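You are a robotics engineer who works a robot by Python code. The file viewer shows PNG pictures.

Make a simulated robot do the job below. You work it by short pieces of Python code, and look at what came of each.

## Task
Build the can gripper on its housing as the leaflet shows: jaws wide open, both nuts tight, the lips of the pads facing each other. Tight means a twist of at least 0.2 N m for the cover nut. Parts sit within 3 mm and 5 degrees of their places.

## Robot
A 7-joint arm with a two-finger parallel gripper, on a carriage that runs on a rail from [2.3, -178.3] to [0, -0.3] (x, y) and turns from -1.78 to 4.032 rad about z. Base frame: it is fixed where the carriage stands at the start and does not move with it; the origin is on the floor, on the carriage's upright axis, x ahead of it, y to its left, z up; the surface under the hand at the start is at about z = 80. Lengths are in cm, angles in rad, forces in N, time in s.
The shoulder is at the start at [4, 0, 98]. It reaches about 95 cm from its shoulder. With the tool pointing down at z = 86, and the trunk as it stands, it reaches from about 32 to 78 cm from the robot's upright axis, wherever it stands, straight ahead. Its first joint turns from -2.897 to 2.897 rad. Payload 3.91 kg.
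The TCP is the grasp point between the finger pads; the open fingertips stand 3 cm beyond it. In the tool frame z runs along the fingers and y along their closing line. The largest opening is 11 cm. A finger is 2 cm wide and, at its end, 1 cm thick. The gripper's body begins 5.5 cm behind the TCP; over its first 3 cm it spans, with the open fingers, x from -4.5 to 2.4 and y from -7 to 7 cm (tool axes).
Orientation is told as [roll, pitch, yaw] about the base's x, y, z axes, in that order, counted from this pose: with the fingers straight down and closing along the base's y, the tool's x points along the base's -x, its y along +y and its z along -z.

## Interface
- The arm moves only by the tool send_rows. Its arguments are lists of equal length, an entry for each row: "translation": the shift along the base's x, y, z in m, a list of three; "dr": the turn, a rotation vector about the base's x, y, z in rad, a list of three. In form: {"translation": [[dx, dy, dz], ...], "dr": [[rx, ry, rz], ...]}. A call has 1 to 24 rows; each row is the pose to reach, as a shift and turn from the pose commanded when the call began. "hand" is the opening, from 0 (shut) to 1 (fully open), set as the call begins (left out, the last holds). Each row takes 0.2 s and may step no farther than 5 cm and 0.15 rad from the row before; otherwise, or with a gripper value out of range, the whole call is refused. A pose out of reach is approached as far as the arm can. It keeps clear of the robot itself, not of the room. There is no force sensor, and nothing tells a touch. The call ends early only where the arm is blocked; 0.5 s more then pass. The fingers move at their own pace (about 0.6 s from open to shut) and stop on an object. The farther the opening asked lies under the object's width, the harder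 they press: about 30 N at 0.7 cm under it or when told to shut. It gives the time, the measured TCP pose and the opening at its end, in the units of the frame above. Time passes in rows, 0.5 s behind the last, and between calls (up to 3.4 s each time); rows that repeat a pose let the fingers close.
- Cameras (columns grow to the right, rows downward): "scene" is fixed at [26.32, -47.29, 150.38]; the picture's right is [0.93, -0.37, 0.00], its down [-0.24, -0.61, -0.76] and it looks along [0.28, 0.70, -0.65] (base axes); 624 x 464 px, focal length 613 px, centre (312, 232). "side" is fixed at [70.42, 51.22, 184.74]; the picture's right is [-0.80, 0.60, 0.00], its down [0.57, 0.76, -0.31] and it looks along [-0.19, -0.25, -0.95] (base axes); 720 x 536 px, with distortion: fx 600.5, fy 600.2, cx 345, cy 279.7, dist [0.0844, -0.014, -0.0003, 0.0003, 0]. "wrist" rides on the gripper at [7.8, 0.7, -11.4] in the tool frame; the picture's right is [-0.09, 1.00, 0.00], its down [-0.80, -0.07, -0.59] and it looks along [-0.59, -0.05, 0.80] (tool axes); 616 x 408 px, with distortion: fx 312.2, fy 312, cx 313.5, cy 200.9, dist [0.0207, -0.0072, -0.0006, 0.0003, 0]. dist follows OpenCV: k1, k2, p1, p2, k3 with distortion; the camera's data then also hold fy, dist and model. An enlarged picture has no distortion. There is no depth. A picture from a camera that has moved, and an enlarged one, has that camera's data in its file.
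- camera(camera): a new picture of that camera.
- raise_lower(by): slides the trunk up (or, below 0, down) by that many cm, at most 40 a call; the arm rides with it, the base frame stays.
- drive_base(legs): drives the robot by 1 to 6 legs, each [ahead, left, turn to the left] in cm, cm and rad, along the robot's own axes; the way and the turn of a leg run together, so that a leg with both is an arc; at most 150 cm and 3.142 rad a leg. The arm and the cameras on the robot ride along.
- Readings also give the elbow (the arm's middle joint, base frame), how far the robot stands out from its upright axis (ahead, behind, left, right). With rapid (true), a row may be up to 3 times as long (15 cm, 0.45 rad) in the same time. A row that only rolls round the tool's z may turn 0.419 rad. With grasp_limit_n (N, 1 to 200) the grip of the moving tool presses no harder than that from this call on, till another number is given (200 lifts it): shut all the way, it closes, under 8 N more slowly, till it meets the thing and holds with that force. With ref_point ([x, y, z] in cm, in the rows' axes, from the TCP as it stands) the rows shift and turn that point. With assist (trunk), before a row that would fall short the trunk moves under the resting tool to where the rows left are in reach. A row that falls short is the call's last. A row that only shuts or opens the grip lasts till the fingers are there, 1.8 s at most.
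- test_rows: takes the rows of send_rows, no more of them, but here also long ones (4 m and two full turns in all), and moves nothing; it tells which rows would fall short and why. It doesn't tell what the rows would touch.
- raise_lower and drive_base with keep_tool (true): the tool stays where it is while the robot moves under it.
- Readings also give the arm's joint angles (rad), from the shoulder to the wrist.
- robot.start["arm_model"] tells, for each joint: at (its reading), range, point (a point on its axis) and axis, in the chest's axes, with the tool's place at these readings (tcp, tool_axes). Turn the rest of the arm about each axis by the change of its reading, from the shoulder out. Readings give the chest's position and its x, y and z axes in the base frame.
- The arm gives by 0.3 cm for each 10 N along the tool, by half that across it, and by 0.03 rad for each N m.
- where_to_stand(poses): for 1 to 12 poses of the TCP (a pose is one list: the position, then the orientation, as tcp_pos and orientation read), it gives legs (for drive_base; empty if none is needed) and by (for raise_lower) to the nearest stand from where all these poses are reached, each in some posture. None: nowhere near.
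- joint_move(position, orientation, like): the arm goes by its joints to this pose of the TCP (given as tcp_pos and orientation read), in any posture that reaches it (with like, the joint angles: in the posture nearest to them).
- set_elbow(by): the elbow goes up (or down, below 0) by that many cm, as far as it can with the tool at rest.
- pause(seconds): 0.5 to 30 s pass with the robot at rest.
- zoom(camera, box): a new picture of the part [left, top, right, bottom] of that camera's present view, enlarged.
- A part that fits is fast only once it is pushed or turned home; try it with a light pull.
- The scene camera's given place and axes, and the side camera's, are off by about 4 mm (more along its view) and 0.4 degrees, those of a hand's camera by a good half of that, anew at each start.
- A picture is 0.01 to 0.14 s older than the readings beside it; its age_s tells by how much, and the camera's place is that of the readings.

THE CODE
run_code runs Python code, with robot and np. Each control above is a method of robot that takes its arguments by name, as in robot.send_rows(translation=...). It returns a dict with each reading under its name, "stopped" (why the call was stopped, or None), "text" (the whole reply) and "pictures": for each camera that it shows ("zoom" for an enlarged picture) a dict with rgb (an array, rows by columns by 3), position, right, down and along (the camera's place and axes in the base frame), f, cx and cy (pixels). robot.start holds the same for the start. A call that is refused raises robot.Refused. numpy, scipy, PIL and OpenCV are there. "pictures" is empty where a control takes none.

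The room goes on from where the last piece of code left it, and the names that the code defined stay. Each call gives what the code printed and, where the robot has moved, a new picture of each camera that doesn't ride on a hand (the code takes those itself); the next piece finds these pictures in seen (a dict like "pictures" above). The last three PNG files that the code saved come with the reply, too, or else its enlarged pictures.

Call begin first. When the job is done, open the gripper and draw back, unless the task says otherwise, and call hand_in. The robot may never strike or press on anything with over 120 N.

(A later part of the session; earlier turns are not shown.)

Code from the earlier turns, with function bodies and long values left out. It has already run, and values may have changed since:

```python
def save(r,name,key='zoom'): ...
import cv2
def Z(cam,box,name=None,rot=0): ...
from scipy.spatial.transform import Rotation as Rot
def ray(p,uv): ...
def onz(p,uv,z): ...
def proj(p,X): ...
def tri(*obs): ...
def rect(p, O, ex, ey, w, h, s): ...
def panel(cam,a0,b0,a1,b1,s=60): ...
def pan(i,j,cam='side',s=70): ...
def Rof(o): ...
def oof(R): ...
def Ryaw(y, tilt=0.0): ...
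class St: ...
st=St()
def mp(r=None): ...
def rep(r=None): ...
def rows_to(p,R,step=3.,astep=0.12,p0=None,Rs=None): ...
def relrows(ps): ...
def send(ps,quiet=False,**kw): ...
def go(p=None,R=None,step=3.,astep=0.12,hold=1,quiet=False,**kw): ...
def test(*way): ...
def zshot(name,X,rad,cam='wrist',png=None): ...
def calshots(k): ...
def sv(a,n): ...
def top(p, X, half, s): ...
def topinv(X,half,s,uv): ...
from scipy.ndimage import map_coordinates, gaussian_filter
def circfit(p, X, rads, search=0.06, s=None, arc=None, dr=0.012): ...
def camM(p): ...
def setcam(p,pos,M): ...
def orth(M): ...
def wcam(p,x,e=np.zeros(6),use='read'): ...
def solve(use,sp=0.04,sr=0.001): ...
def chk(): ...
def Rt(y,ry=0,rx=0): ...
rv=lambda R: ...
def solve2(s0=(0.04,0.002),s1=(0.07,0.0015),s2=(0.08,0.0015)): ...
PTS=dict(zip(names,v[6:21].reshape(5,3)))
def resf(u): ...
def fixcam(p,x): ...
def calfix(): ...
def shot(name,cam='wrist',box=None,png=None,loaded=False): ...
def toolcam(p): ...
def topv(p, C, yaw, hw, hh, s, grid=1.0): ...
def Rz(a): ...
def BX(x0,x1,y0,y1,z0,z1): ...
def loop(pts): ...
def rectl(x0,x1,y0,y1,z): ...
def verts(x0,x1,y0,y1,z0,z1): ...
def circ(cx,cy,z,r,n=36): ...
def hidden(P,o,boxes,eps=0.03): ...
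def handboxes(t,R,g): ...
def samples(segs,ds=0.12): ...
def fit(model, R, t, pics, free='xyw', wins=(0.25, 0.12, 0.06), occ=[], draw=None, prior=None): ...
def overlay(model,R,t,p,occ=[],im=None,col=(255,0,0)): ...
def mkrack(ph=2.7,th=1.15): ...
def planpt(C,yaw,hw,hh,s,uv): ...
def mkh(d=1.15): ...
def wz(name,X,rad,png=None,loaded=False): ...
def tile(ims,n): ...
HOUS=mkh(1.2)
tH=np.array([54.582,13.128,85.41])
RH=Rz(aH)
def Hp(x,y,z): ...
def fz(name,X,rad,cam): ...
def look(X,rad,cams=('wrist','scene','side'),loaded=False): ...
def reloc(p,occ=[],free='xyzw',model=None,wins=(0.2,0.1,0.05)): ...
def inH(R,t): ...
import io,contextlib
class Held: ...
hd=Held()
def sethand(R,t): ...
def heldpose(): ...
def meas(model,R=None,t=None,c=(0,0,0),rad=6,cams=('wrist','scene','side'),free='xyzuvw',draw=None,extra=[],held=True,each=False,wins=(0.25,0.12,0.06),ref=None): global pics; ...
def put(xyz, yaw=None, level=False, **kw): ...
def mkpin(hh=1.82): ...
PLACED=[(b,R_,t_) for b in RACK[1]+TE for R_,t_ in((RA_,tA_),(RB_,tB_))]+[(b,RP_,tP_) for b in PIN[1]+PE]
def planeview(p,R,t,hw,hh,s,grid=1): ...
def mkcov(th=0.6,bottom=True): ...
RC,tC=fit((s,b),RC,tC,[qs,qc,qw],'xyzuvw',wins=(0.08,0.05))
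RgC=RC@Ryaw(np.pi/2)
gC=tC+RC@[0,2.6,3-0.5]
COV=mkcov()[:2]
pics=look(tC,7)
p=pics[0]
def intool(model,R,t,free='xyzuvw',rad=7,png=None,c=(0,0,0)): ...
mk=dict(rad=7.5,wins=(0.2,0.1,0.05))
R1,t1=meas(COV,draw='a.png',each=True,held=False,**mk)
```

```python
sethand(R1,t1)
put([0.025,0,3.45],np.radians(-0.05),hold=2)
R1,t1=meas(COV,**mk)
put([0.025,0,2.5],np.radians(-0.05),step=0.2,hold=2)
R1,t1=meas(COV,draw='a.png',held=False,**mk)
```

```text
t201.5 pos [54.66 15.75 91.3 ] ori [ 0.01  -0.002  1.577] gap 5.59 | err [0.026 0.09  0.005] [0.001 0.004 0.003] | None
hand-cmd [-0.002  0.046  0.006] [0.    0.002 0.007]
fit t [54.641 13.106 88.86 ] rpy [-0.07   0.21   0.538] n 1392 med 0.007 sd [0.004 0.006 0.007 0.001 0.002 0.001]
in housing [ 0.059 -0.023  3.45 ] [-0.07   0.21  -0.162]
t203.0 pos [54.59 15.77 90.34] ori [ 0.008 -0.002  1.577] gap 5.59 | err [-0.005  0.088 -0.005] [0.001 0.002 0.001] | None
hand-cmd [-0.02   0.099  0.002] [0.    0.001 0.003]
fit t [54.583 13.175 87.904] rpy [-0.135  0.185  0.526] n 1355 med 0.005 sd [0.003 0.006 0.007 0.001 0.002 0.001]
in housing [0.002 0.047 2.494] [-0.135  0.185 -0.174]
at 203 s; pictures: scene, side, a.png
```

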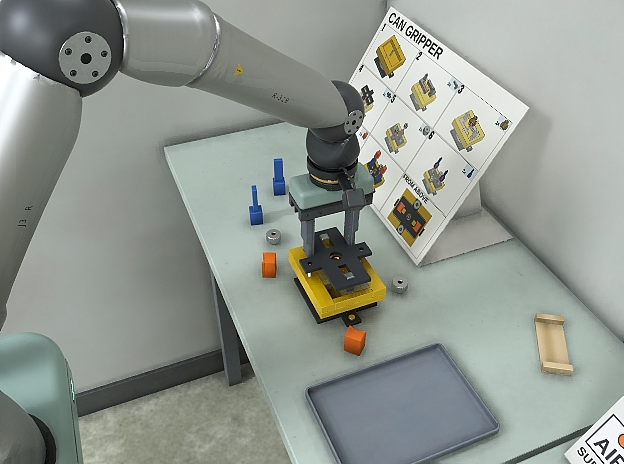

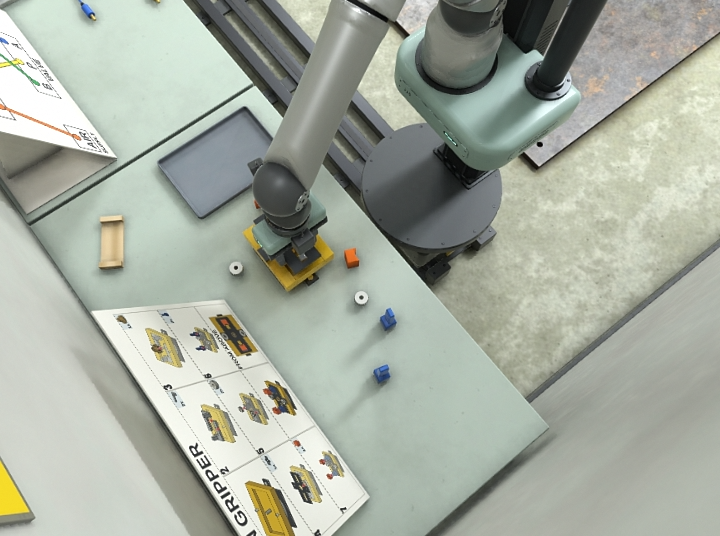

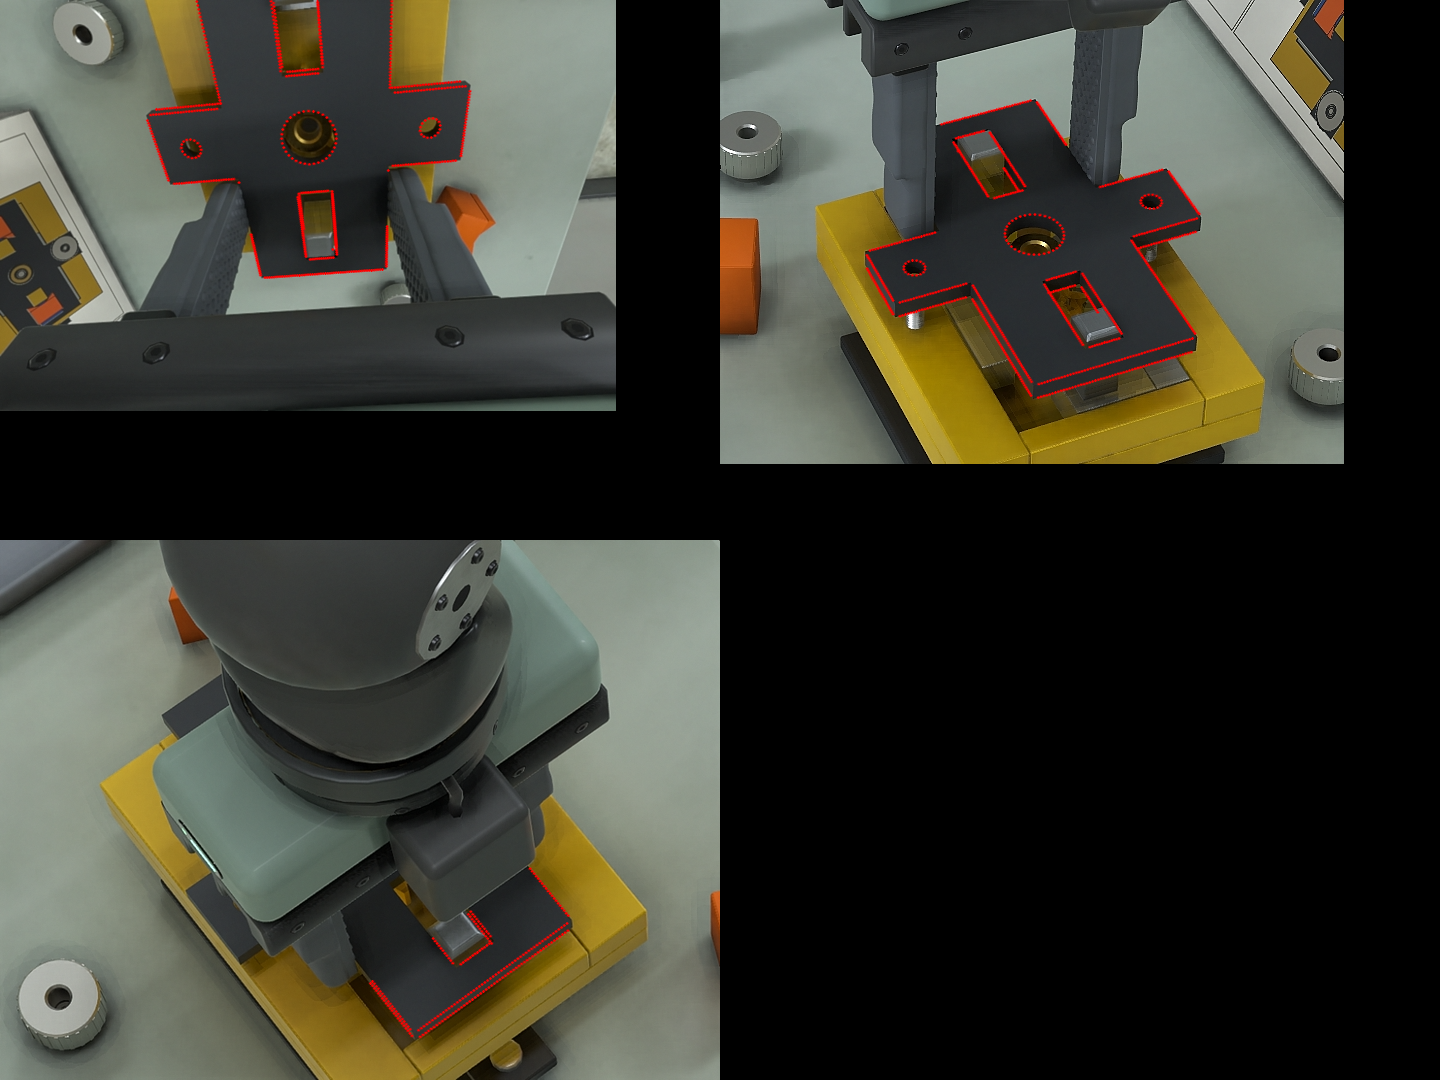

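```python
sethand(R1,t1)
put([0.015,0.005,2.0],0,step=0.15,hold=2)
R1,t1=meas(COV,held=False,**mk)
e=inH(R1,t1)[0]
if abs(e[2]-2.0)<0.08:
    sethand(R1,t1);put([0.005,0.0,1.4],0,step=0.15,hold=2)
    R1,t1=meas(COV,held=False,**mk)
sv(tile([pics[0]['rgb'],pics[1]['rgb']],2),'a.png')
```

```text
t204.3 pos [54.7  15.72 89.96] ori [ 0.008 -0.002  1.577] gap 5.59 | err [0.099 0.08  0.109] [ 0.001  0.002 -0.002] | None
hand-cmd [-0.033  0.063  0.051] [0.001 0.001 0.   ]
fit t [54.576 13.105 87.45 ] rpy [-0.11   0.153  0.499] n 1297 med 0.005 sd [0.003 0.005 0.007 0.001 0.002 0.001]
in housing [-0.006 -0.023  2.04 ] [-0.11   0.153 -0.201]
t205.8 pos [54.74 15.62 89.22] ori [ 0.01  -0.002  1.577] gap 5.59 | err [ 0.137 -0.044  0.009] [ 0.001  0.004 -0.006] | None
hand-cmd [-0.016  0.06   0.016] [ 0.     0.003 -0.002]
fit t [54.59  13.124 86.769] rpy [0.051 0.184 0.547] n 1196 med 0.006 sd [0.004 0.005 0.008 0.002 0.002 0.001]
in housing [ 0.008 -0.004  1.359] [ 0.051  0.184 -0.153]
at 206 s; pictures: scene, side, a.png
```

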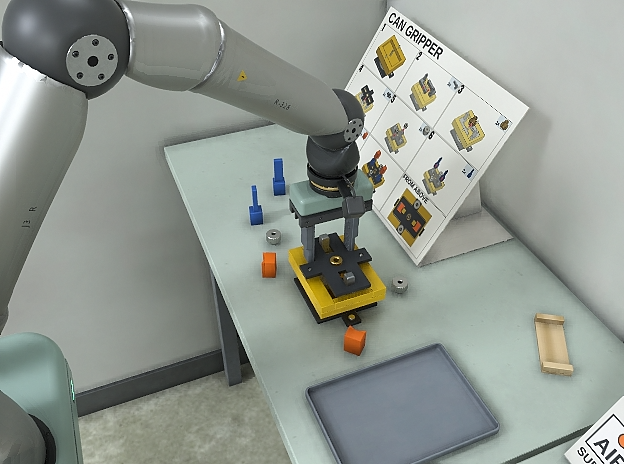

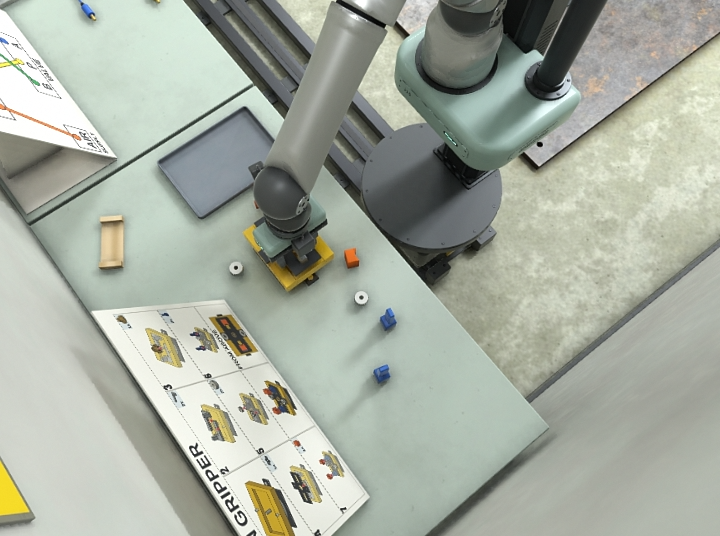

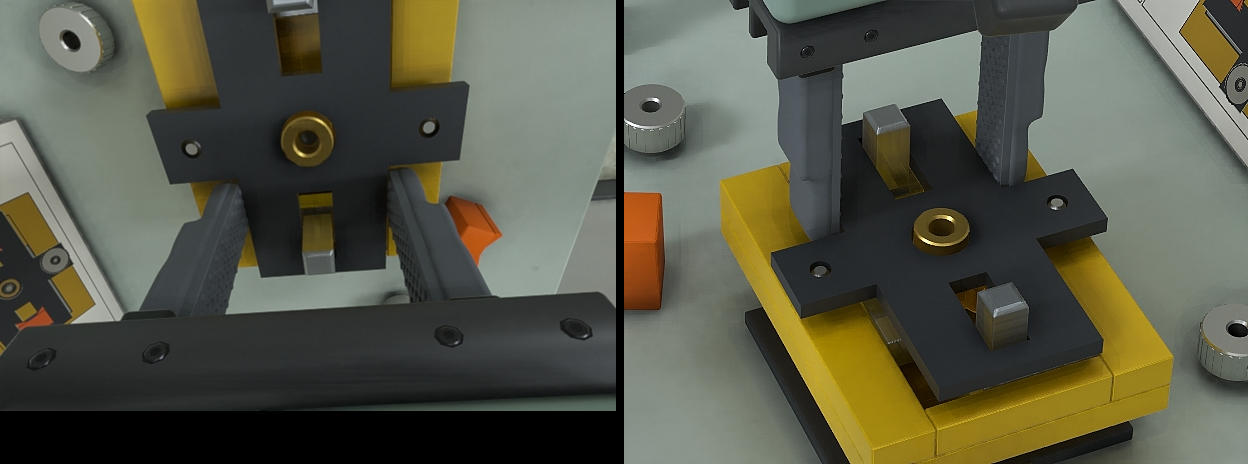

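```python
sethand(R1,t1);put([0.0,0.0,0.58],0,step=0.2,hold=2)
R1,t1=meas(COV,held=False,**mk)
go(hand=0.62,hold=4)
go(st.p+[0,0,6],step=1.5,hold=1)
RC_,tC_=meas(COV,R1,t1,held=False,**mk)
sv(tile([pics[0]['rgb'],pics[1]['rgb']],2),'a.png')
```

```text
t207.1 pos [54.56 15.71 88.42] ori [ 0.005 -0.003  1.586] gap 5.59 | err [-0.028  0.042 -0.011] [ 0.002 -0.001  0.001] | None
hand-cmd [0.021 0.081 0.064] [ 0.001 -0.001  0.002]
fit t [54.639 13.144 86.054] rpy [-0.175  0.019  0.972] n 1186 med 0.005 sd [0.004 0.005 0.006 0.001 0.002 0.001]
in housing [0.057 0.015 0.644] [-0.175  0.019  0.272]
t208.5 pos [54.56 15.71 88.42] ori [ 0.005 -0.003  1.586] gap 6.85 | err [-0.028  0.042 -0.011] [ 0.002 -0.001  0.001] | None
t209.7 pos [54.65 15.77 94.58] ori [ 0.005 -0.003  1.586] gap 6.85 | err [0.062 0.102 0.149] [ 0.002 -0.001  0.001] | None
hand-cmd [0.009 0.052 0.046] [ 0.001 -0.001  0.001]
fit t [54.647 13.15  86.041] rpy [-0.144 -0.034  0.95 ] n 1458 med 0.005 sd [0.004 0.004 0.006 0.001 0.002 0.001]
in housing [0.065 0.021 0.631] [-0.144 -0.034  0.25 ]
at 210 s; pictures: scene, side, a.png
```

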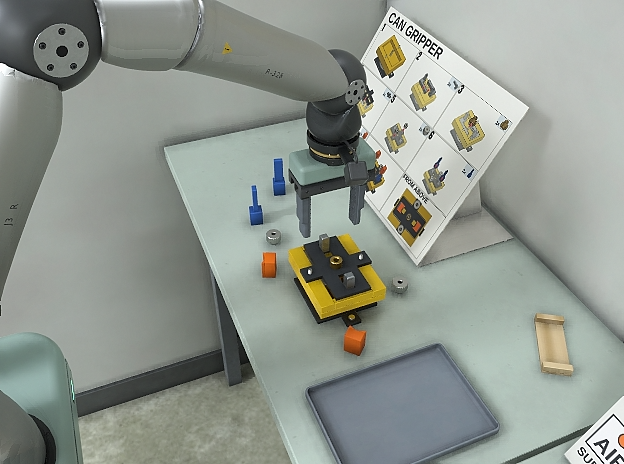

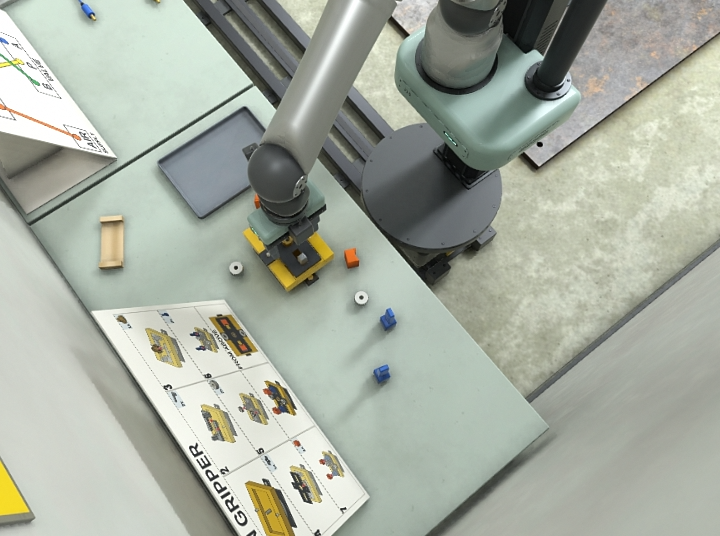

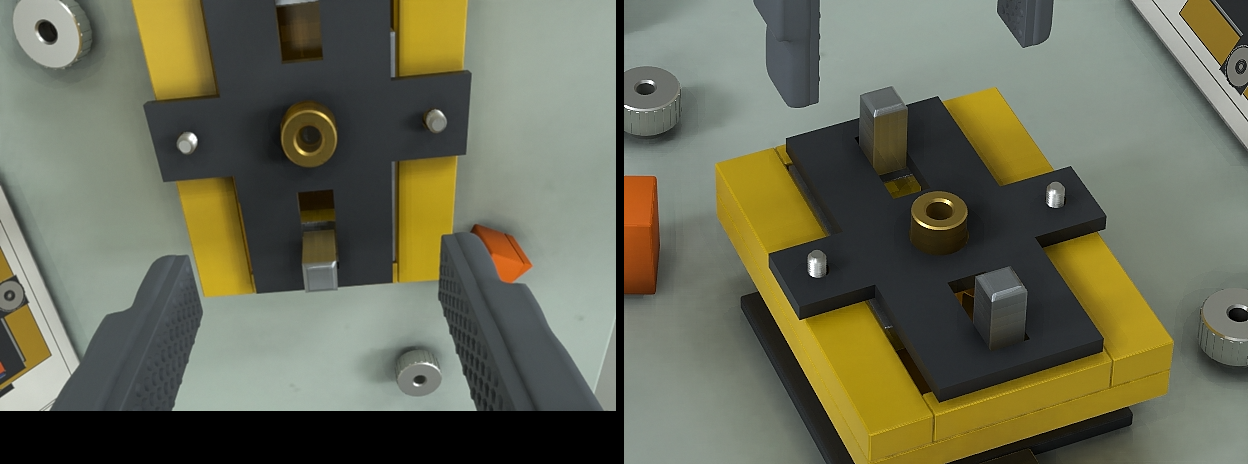

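```python
PLACED+= [(b,RC_,tC_) for b in COV[1]]
NB=PTS['nB'].copy();NA=PTS['nA'].copy()
go([55,24,96],Ryaw(1.2),hand=0.45,hold=0)
go([50,28,90],Ryaw(0.5,0.6),hold=2) if False else None
go([NA[0]+1.5,NA[1]-2,93],Ryaw(1.3,0.55),hold=2)
p=wz('nA_w',NA-[0,0,0.8],2.0)
q=zshot('nA_s',NA-[0,0,0.8],2,'scene')
def elev(p,X,hw,z0,z1,s):
    d=np.array(X)-p['position'];d[2]=0;d/=np.linalg.norm(d);r_=np.array([d[1],-d[0],0])
    return rect(p,np.array([X[0],X[1],z1])-hw*r_,r_,[0,0,-1],2*hw,z1-z0,s)
sv(tile([p['rgb'],q['rgb']],2),'a.png')
```

```text
t211.0 pos [55.05 24.05 96.03] ori [-0.001  0.004  1.201] gap 4.98 | err [0.05 0.05 0.03] [-0.004  0.001  0.001] | None
t212.4 pos [51.23 26.13 93.07] ori [ 0.002 -0.551  1.295] gap 4.98 | err [ 0.038 -0.043  0.07 ] [ 0.001  0.001 -0.004] | None
at 212 s; pictures: scene, side, a.png
```

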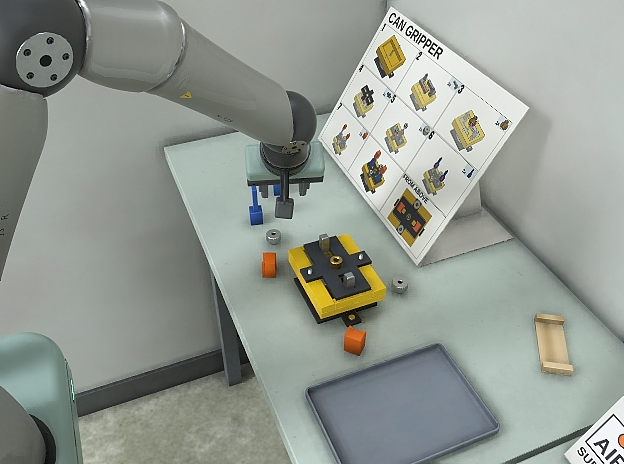

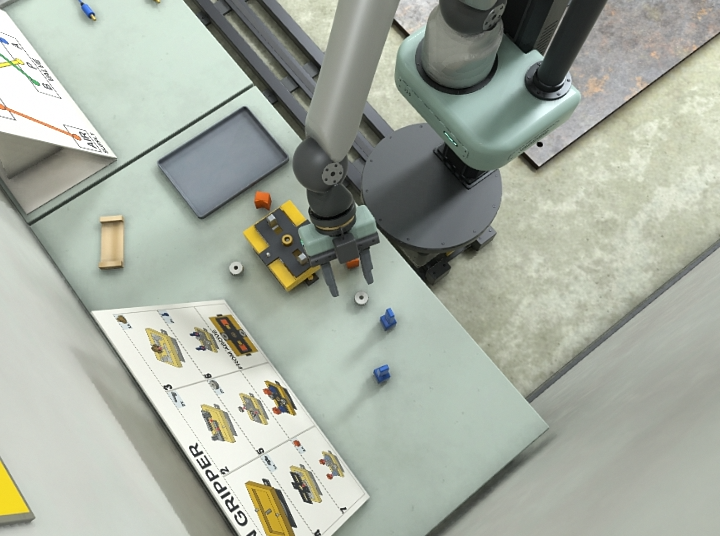

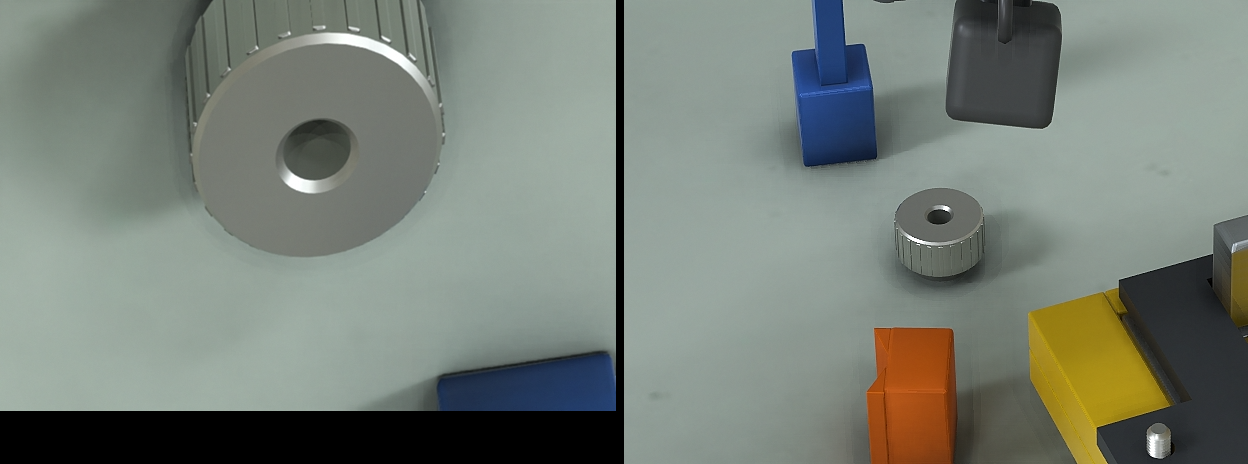

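```python
def mknut():
    b=[BX(-1.25*np.cos(a),1.25*np.cos(a),-1.25*np.sin(a),1.25*np.sin(a),-1.3,0) for a in np.linspace(0.15,np.pi/2-0.15,5)]
    return circ(0,0,0,1.205,48)+circ(0,0,0,0.42,24),b
NUT=mknut();I3=np.eye(3)
go([NA[0],NA[1],93],Ryaw(np.pi/2),hand=0.36,hold=0)
go([NA[0],NA[1],87],step=1.5,hold=2)
p=wz('g',NA,2.2);R1,t1=fit(NUT,I3,NA,[p],'xy',wins=(0.15,0.08,0.04));print(p['t']-st.p)
go([t1[0],t1[1],83.5],step=1,hold=2)
p=wz('g',NA,2.2);R1,t1=fit(NUT,I3,NA,[p],'xy',wins=(0.15,0.08,0.04));print('in tool',p['Rt'].T@(t1-p['t']))
sv(overlay(NUT,R1,t1,p),'a.png')
```

```text
t213.9 pos [49.79 28.18 93.17] ori [-0.004  0.     1.574] gap 3.95 | err [0.098 0.007 0.17 ] [ 0.    -0.004  0.003] | None
t215.2 pos [49.7  28.16 87.1 ] ori [-0.003 -0.002  1.576] gap 3.95 | err [ 0.008 -0.013  0.1  ] [ 0.002 -0.003  0.005] | None
fit t [49.666 28.165 81.791] rpy [0. 0. 0.] n 65 med 0.007 sd [0.018 0.022]
[0.    0.021 0.035]
t216.5 pos [49.59 28.04 83.53] ori [-0.003 -0.002  1.576] gap 3.95 | err [-0.076 -0.125  0.03 ] [ 0.002 -0.003  0.005] | None
fit t [49.682 28.166 81.791] rpy [0. 0. 0.] n 60 med 0.008 sd [0.022 0.023]
in tool [ 0.002 -0.045  1.728]
at 217 s; pictures: scene, side, a.png
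```

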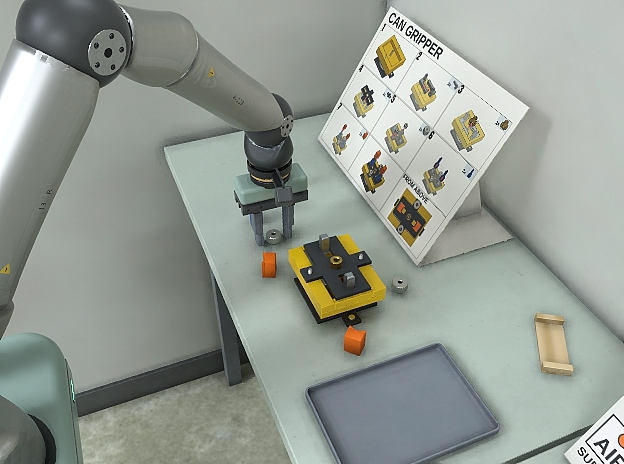

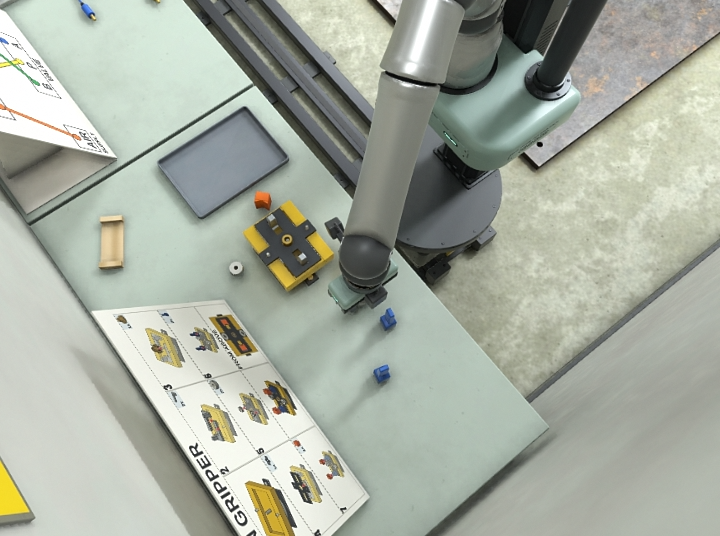

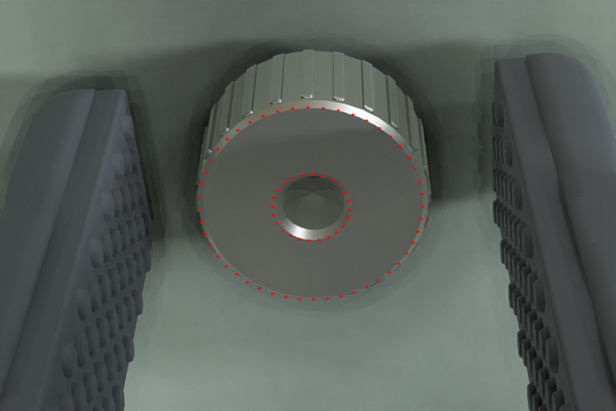

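```python
def xf(model,R,t):
    # model at pose (R,t) expressed in the housing frame (boxes are only shifted)
    A=RH.T@R;d=RH.T@(t-tH);return [(A@a+d,A@b+d) for a,b in model[0]]
REF=(HOUS[0]+xf(COV,RC_,tC_),HOUS[1])
go(hand=0,hold=5)
p=wz('g',NA,2.2);R1,t1=fit(NUT,I3,NA,[p],'xy',wins=(0.15,0.08,0.04));hd.R,hd.t=st.R.T,p['Rt'].T@(t1-p['t']);print(hd.t)
go(st.p+[0,0,1.5],step=0.5,hold=0)
go([49.7,26.5,95],step=2,hold=0)
SN=(-4.2,0);SF=(4.2,0)
go(Hp(-4.2,0,9),Ryaw(2.9),step=2.5,hold=0)
put([-4.2,0,3.5],step=1.2,hold=2)
mkn=dict(rad=6,free='xyz',wins=(0.2,0.1,0.04),ref=REF)
R1,t1=meas(NUT,draw='a.png',held=False,**mkn)
print(st.last['text'])
```

```text
t218.1 pos [49.59 28.04 83.54] ori [-0.003 -0.002  1.576] gap 2.4 | err [-0.076 -0.125  0.04 ] [ 0.002 -0.003  0.005] | None
fit t [49.631 28.169 81.791] rpy [0. 0. 0.] n 51 med 0.01 sd [0.044 0.024]
[-0.001  0.005  1.732]
t219.1 pos [49.68 28.01 85.03] ori [-0.003 -0.002  1.576] gap 2.4 | err [ 0.014 -0.155  0.03 ] [ 0.002 -0.003  0.005] | None
t220.8 pos [49.69 26.62 95.17] ori [-0.003 -0.002  1.576] gap 2.4 | err [-0.01  0.12  0.17] [ 0.002 -0.003  0.005] | None
t223.6 pos [50.56 12.99 94.54] ori [-0.004  0.     2.899] gap 2.4 | err [ 0.178 -0.087  0.13 ] [ 0.004 -0.001 -0.001] | None
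t224.9 pos [50.39 13.   90.73] ori [-0.004  0.     2.897] gap 2.4 | err [ 0.005 -0.082  0.088] [ 0.004 -0.001 -0.003] | None
hand-cmd [0.003 0.004 0.04 ] [ 0.003 -0.001 -0.006]
fit t [50.365 13.103 88.86 ] rpy [-0.     0.    76.158] n 75 med 0.009 sd [0.026 0.02  0.05 ]
in housing [-4.217  0.026  3.45 ] [-0.     0.    75.458]
time_s: 224.9
tcp_pos: [50.39, 13.0, 90.73]
orientation: [-0.004, 0.0, 2.897]
finger_gap: 2.4
joint angles: [-0.019, 0.414, 0.312, 1.874, -0.159, 0.876, -2.487]
elbow: [22.5, 1.36, 131.37]
joints allow a turn about the tool's z of: [6.283, -1.222]
trunk travel left (down, up): [-42.5, 16.5]
robot x, y, heading: [-0.29, -0.25, 0.0]
stands out: [60.4, 20.9, 25.6, 199.4]
chest position: [0.03, 0.06, 98.09]
chest axes: [[1.0, 0.0, 0.0], [0.0, 1.0, 0.0], [0.0, 0.0, 1.0]]
at 225 s; pictures: scene, side, a.png
```

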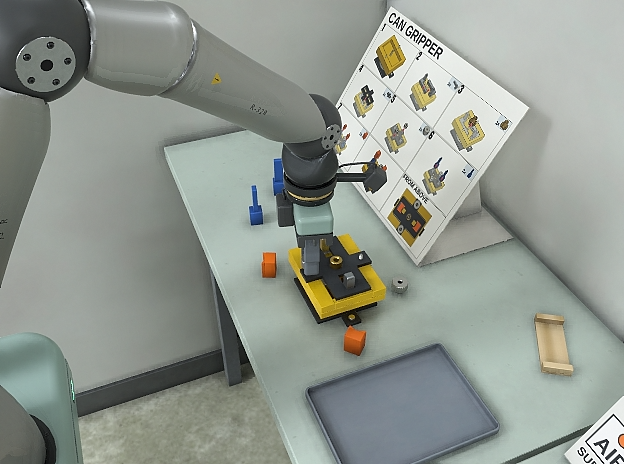

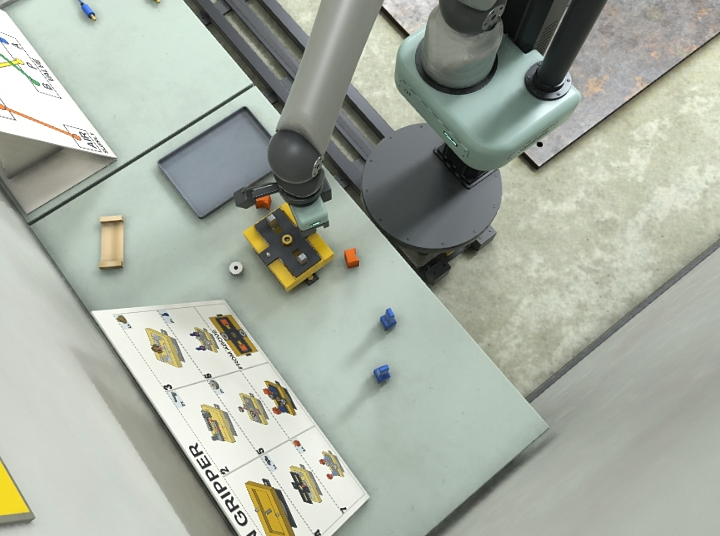

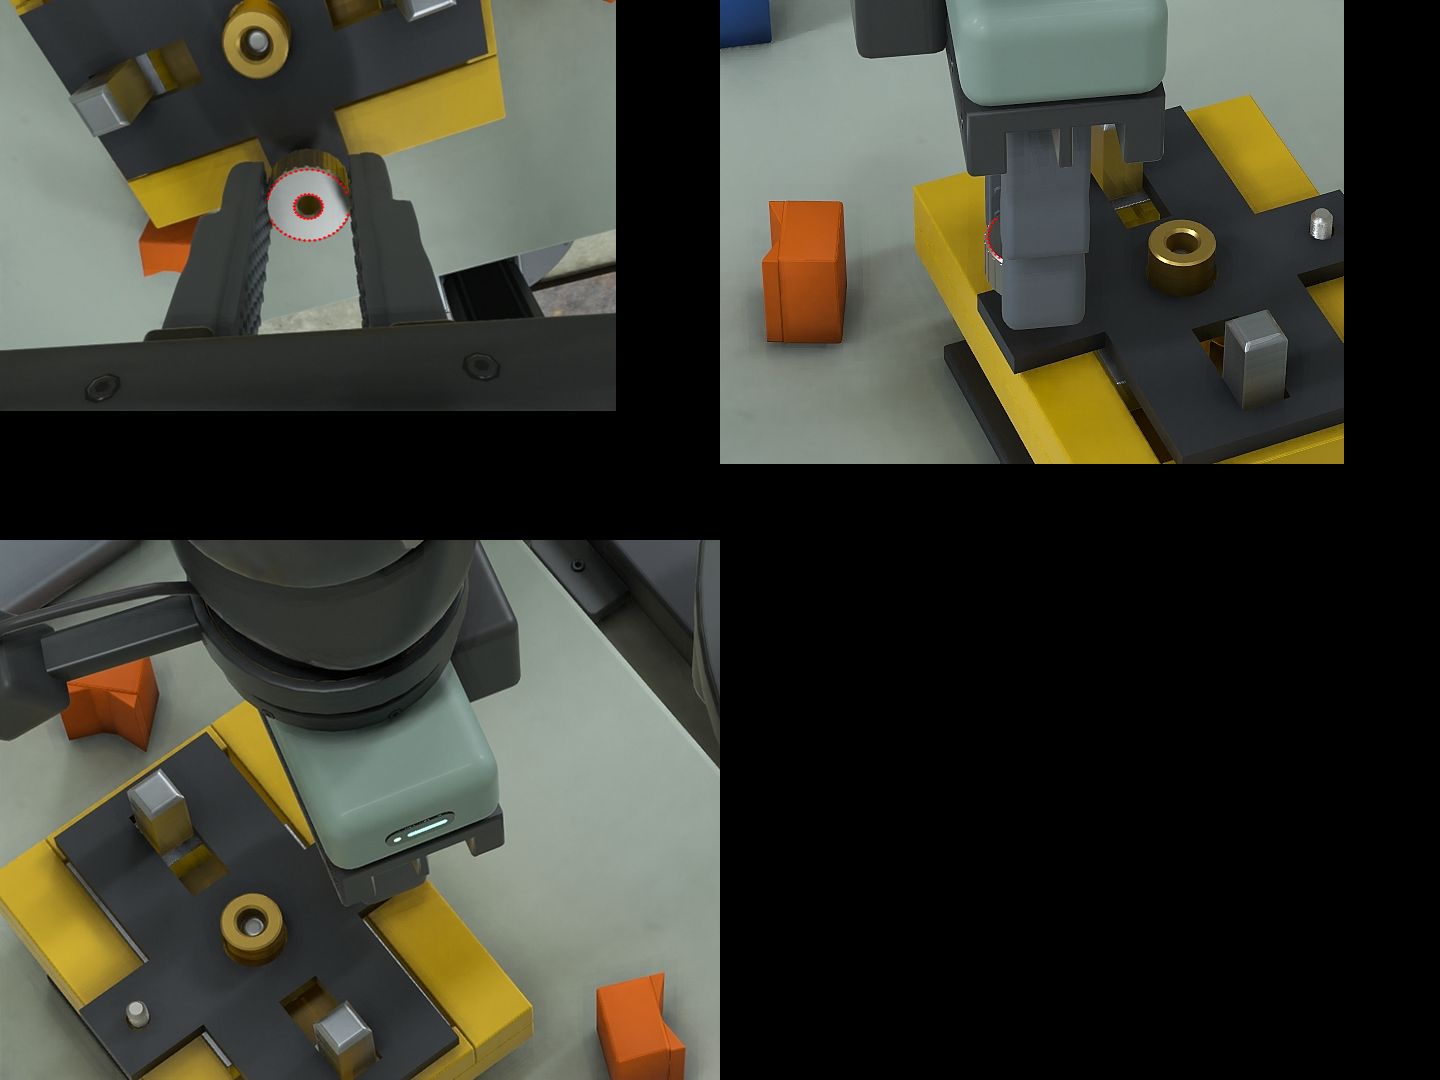

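```python
def nutm(tag=''):
    global pics
    R,t=heldpose()
    with contextlib.redirect_stdout(io.StringIO()):
        p=reloc(wz('g',t-[0,0,1],6.5),[(b,R,t) for b in NUT[1]]+PLACED,model=REF)
        z=wz('gz',t,1.7);q=toolcam(z);q['occ']=handboxes(np.zeros(3),I3,st.last['finger_gap'])
        R1,t1=fit(NUT,np.diag([1.,-1,-1]),hd.t,[q],'xy',wins=(0.15,0.08,0.04))
    pics=[p,q];X=p['t']+p['Rt']@t1
    print(tag,'cmd z %.2f'%(RH.T@(t-tH))[2],'nut',RH.T@(X-tH),'in tool',t1,'hand-cmd',p['t']-st.p,rv(p['Rt']@st.R.T))
    return RH.T@(X-tH)
nutm()
for z in(3.15,2.95,2.8):
    put([-4.19,-0.015,z],step=0.15,hold=2,quiet=True);e=nutm()
    if e[2]-z>0.15: break
sv(tile([x['rgb'] for x in pics],2),'a.png')
```

```text
cmd z 3.50 nut [-4.221 -0.009  3.527] in tool [0.017 0.016 1.732] hand-cmd [-0.039 -0.     0.028] [ 0.003 -0.001 -0.003]
 cmd z 3.15 nut [-4.208 -0.014  3.135] in tool [0.017 0.015 1.732] hand-cmd [-0.035  0.009 -0.015] [ 0.004 -0.001 -0.001]
 cmd z 2.95 nut [-4.202 -0.007  2.958] in tool [0.022 0.014 1.732] hand-cmd [-0.034  0.018  0.008] [ 0.003 -0.001 -0.003]
 cmd z 2.80 nut [-4.133 -0.016  2.857] in tool [0.044 0.015 1.732] hand-cmd [0.014 0.013 0.057] [ 0.004 -0.001  0.   ]
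at 228 s; pictures: scene, side, a.png
```

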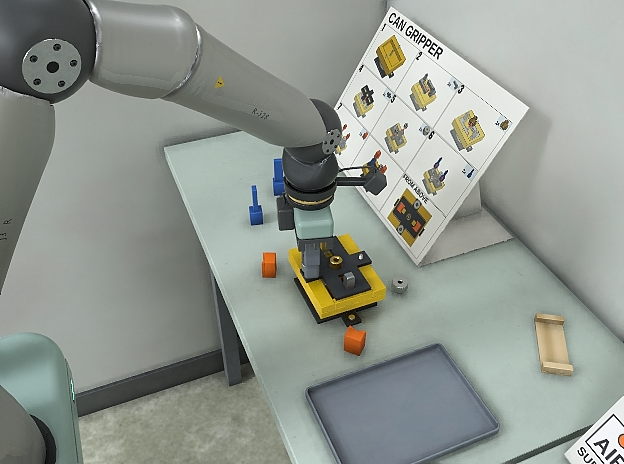

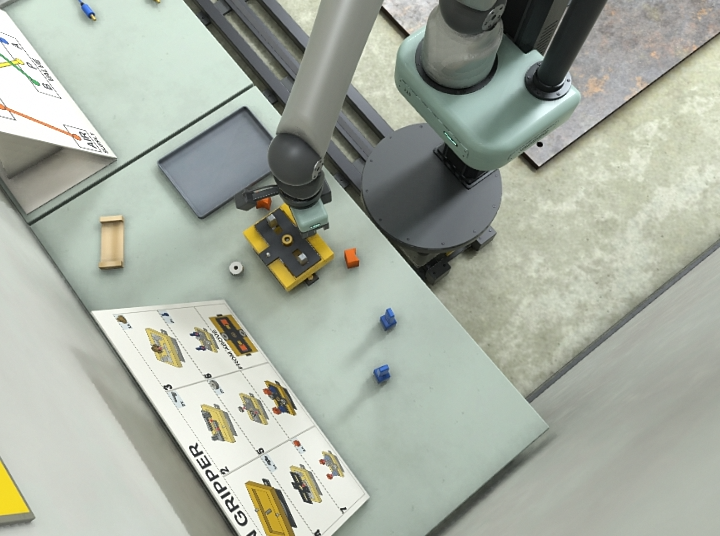

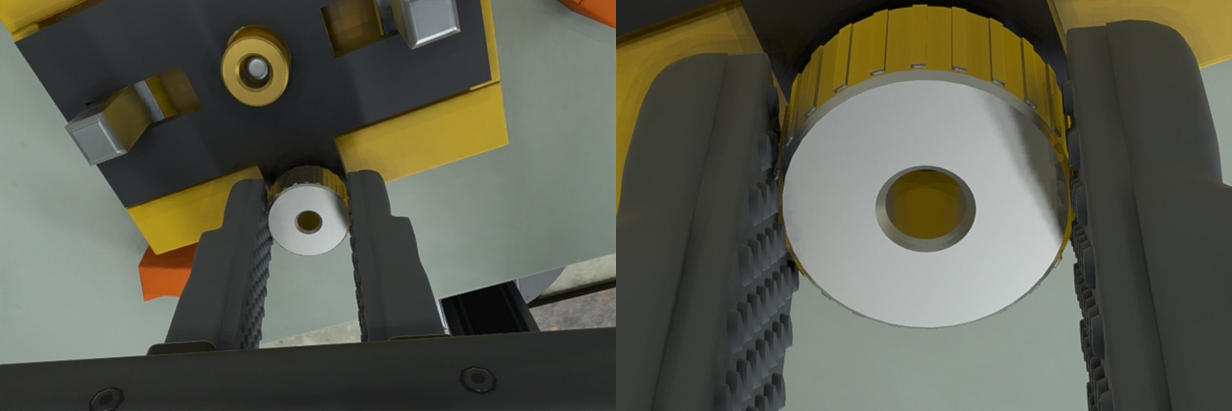

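```python
put([-4.2,-0.015,2.7],hold=2,quiet=True);e=nutm()
def twist(da,dz=0.,astep=0.15,hold=1):
    R,t=heldpose();n=max(1,int(np.ceil(abs(da)/astep)));ps=[]
    for i in range(1,n+1):
        Rn=Rz(da*i/n)@st.R;ps.append((t+[0,0,dz*i/n]-Rn@hd.t,Rn))
    ps+=[ps[-1]]*hold
    for i in range(0,len(ps),18): send(ps[i:i+18],quiet=True)
def strip(q):
    # unwrap the knurl seen by the wrist camera (tool frame)
    a=np.radians(np.linspace(-60,60,721));zz=np.linspace(0.0,1.2,72)
    X=np.stack(np.broadcast_arrays(hd.t[0]+1.28*np.cos(a)[None],hd.t[1]+1.28*np.sin(a)[None],hd.t[2]+zz[:,None]),-1)
    m=proj(q,X).astype(np.float32);return cv2.remap(q['rgb'],m[...,0],m[...,1],cv2.INTER_CUBIC)
strips=[strip(pics[1])]
for i in range(2):
    twist(-0.785,-0.01);e=nutm('yaw %.2f'%oof(st.R)[2]);strips.append(strip(pics[1]))
sv(np.vstack(strips),'a.png')
```

```text
cmd z 2.70 nut [-4.132 -0.018  2.846] in tool [0.044 0.016 1.732] hand-cmd [0.026 0.012 0.146] [ 0.004 -0.001  0.   ]
yaw 2.11 cmd z 2.69 nut [-4.193 -0.     2.852] in tool [0.022 0.02  1.732] hand-cmd [0.003 0.04  0.162] [ 0.001 -0.002  0.006]
yaw 1.33 cmd z 2.68 nut [-4.177  0.018  2.819] in tool [0.022 0.019 1.732] hand-cmd [0.04  0.053 0.139] [-0.    -0.001 -0.001]
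at 232 s; pictures: scene, side, a.png
```

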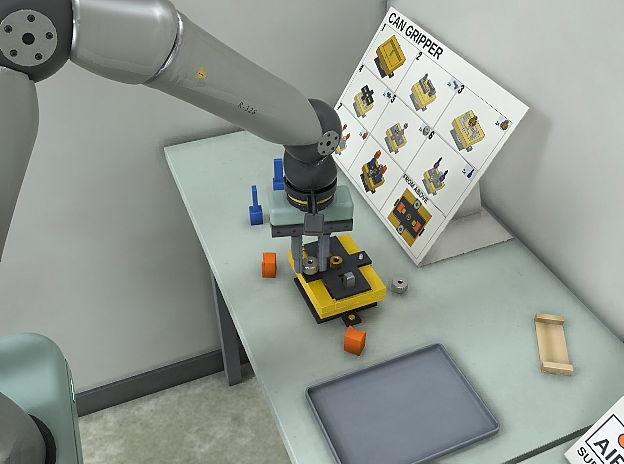

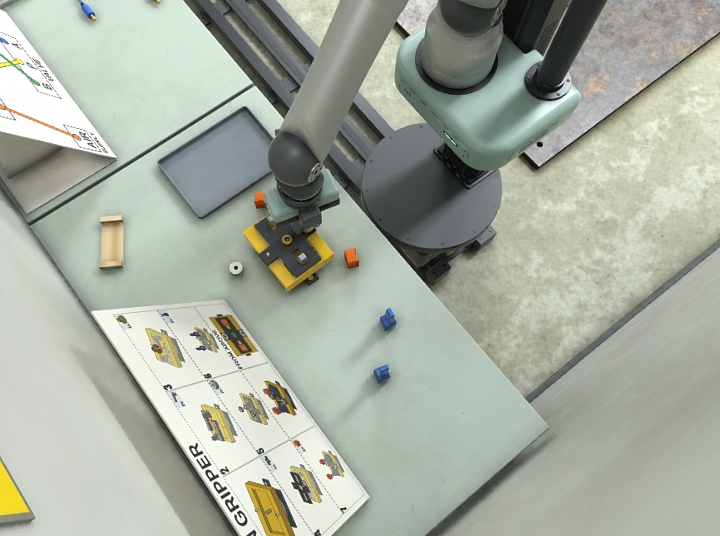

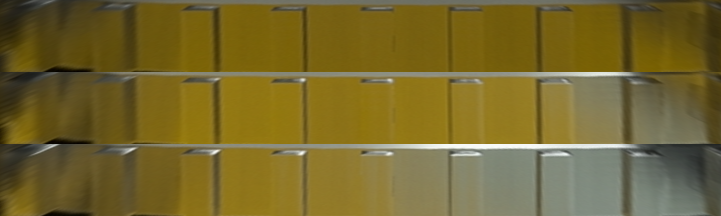

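```python
for i in range(4):
    twist(-0.873,-0.015);e=nutm('yaw %.2f'%oof(st.R)[2]);strips.append(strip(pics[1]))
sv(np.vstack(strips[-5:]),'a.png');print(st.last['joint angles'],st.last['finger_gap'])
```

```text
yaw 0.46 cmd z 2.66 nut [-4.207 -0.001  2.844] in tool [0.022 0.019 1.732] hand-cmd [0.017 0.01  0.179] [ 0.001 -0.001  0.004]
yaw -0.42 cmd z 2.65 nut [-4.19   0.017  2.808] in tool [0.023 0.014 1.732] hand-cmd [0.026 0.014 0.158] [ 0.    -0.001 -0.   ]
yaw -1.29 cmd z 2.63 nut [-4.135  0.019  2.765] in tool [0.045 0.019 1.732] hand-cmd [ 0.066 -0.016  0.13 ] [0.001 0.001 0.   ]
yaw -2.16 cmd z 2.62 nut [-4.166  0.015  2.761] in tool [0.036 0.01  1.732] hand-cmd [0.008 0.003 0.141] [-0.001 -0.     0.001]
[-0.904, 0.539, -0.81, 1.878, 0.483, 0.932, 2.026] 2.4
at 238 s; pictures: scene, side, a.png
```

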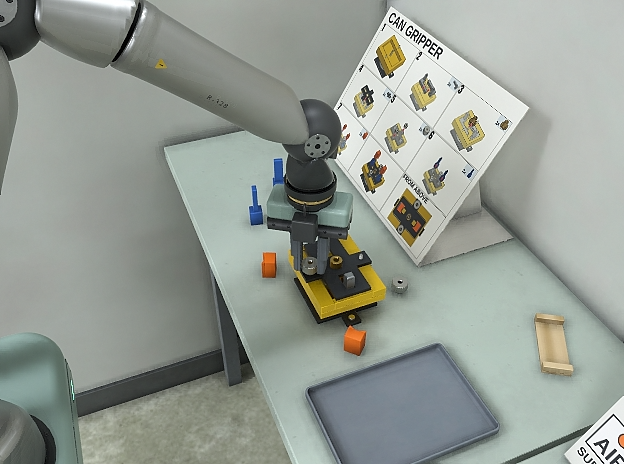

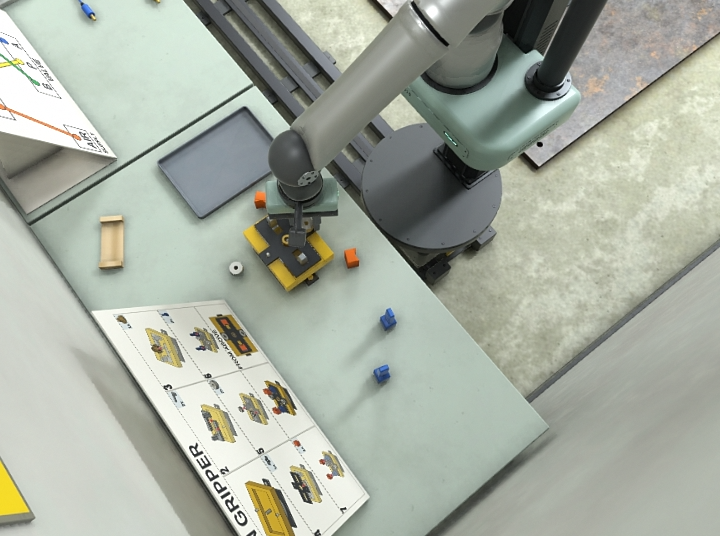

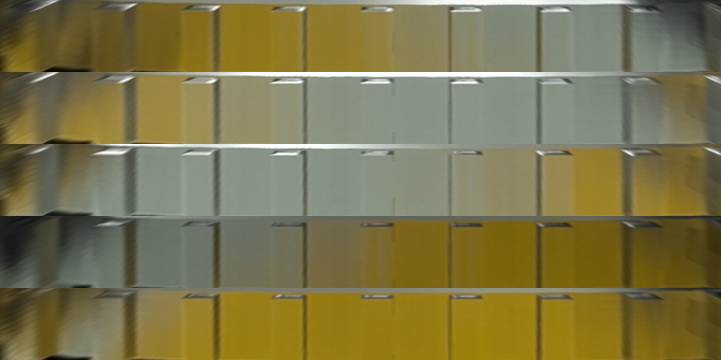

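```python
put([-4.2,-0.0,2.92],hold=2,quiet=True);e=nutm('pull')
put([-4.2,-0.0,2.76],hold=1,quiet=True);e=nutm('rest')
def regrip(S,z,y0=2.9):
    go(hand=0.305,hold=3,quiet=True)
    hd.t=np.array([0.0,0.0,1.72])
    put([S[0],S[1],z],hold=0,quiet=True)
    twist(y0-YW[0],astep=0.3);YW[0]=y0
    go(hand=0,hold=4,quiet=True)
YW=[oof(st.R)[2]]
if e[2]<2.83:
    regrip((-4.2,0),2.76);rep();e=nutm('regrip');strips=[strip(pics[1])]
    sv(tile([x['rgb'] for x in pics],2),'a.png')
```

```text
pull cmd z 2.92 nut [-4.164  0.022  2.805] in tool [0.034 0.014 1.732] hand-cmd [ 0.008 -0.001 -0.115] [-0.001 -0.    -0.001]
rest cmd z 2.76 nut [-4.169  0.018  2.808] in tool [0.032 0.01  1.732] hand-cmd [ 0.009 -0.006  0.048] [-0.    -0.    -0.001]
t245.7 pos [50.4  12.99 90.  ] ori [0.005 0.002 2.903] gap 2.4 | err [ 0.018 -0.087  0.11 ] [-0.005 -0.001  0.003] | None
regrip cmd z 2.76 nut [-4.137 -0.012  2.767] in tool [0.088 0.018 1.72 ] hand-cmd [-0.02   0.036  0.006] [-0.005 -0.002  0.007]
at 246 s; pictures: scene, side, a.png
```

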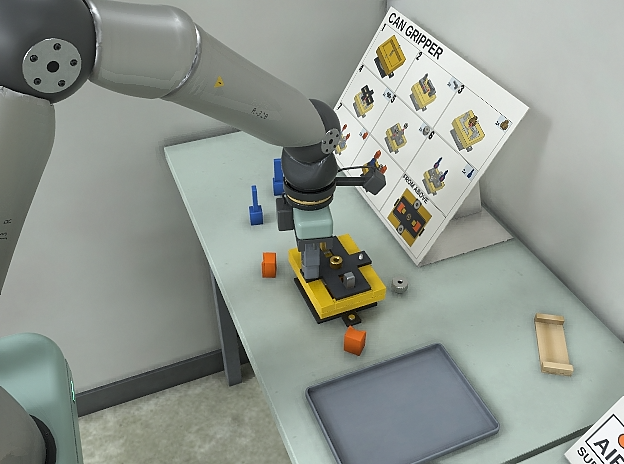

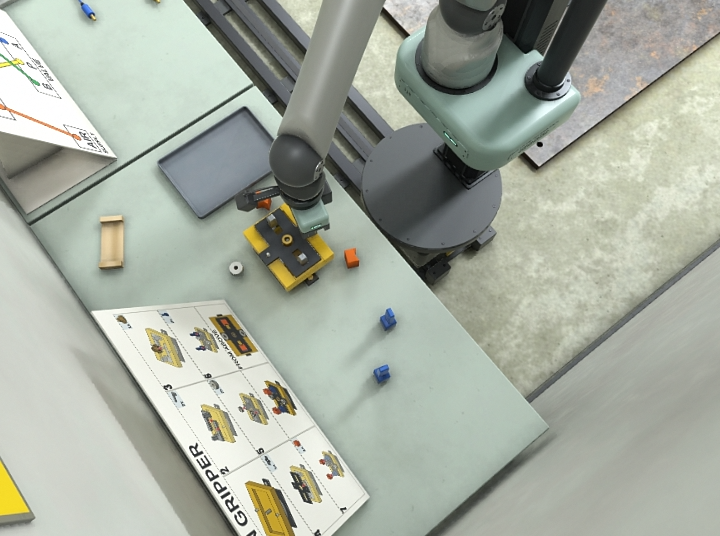

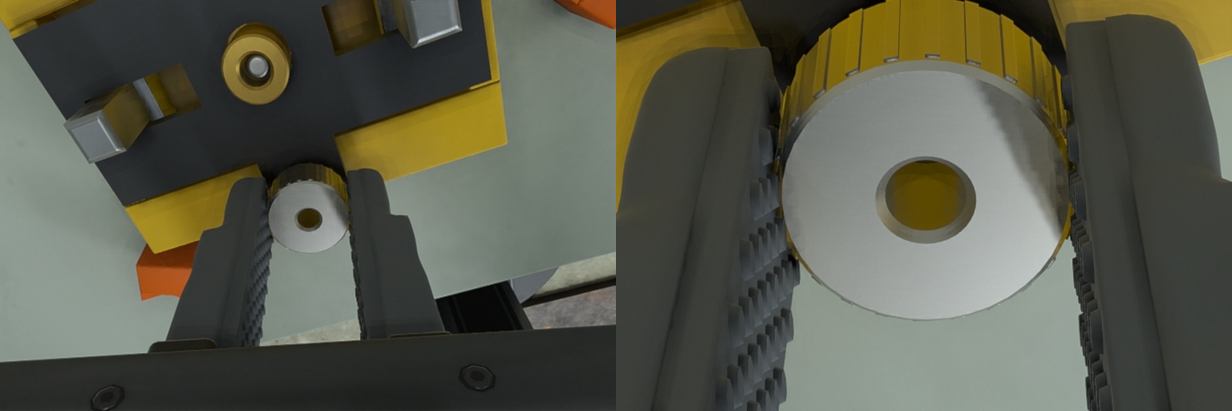

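```python
def phase(s):
    g=s[:16].astype(float).mean(2);g=np.abs(np.diff(gaussian_filter(g,1),axis=0)).sum(0)[150:-150]
    h=s[20:60].astype(float).mean((0,2));h=np.abs(np.diff(gaussian_filter(h,1.5)))[150:-150]
    a=np.linspace(-60,60,721)[150:-150]
    top=np.abs(s[3:12].astype(float)-s[20:29].astype(float)).sum(2).sum(0)[150:-150]
    return np.degrees(np.angle(((top-top.mean())*np.hanning(len(a))*np.exp(1j*np.radians(a)*24)).sum()))/24
def stroke(n=6,da=-0.88):
    global strips
    strips=[strip(pics[1])];ph=[phase(strips[0])]
    for i in range(n):
        twist(da,da/6.283*0.1);YW[0]+=da
        e=nutm('yaw %.2f'%YW[0]);strips.append(strip(pics[1]));ph.append(phase(strips[-1]))
        if abs((ph[-1]-ph[-2]+7.5)%15-7.5)>1.5: print('SLIP',ph);return e,True
    print('phases',np.array(ph));return e,False
for k in range(2):
    e,sl=stroke()
    if sl: break
    zc=(RH.T@(heldpose()[1]-tH))[2]
    regrip((-4.2,0),zc);e=nutm('regrip')
sv(np.vstack(strips),'a.png')
```

```text
yaw 2.02 cmd z 2.75 nut [-4.2    0.01   2.736] in tool [0.06  0.019 1.72 ] hand-cmd [-0.012  0.075 -0.01 ] [-0.002 -0.002  0.001]
yaw 1.14 cmd z 2.73 nut [-4.182  0.001  2.748] in tool [0.062 0.014 1.72 ] hand-cmd [0.059 0.053 0.016] [-0.001  0.001 -0.   ]
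SLIP [np.float64(-6.056358343771721), np.float64(-6.223362416457278), np.float64(4.968238729481063)]
at 249 s; pictures: scene, side, a.png
```

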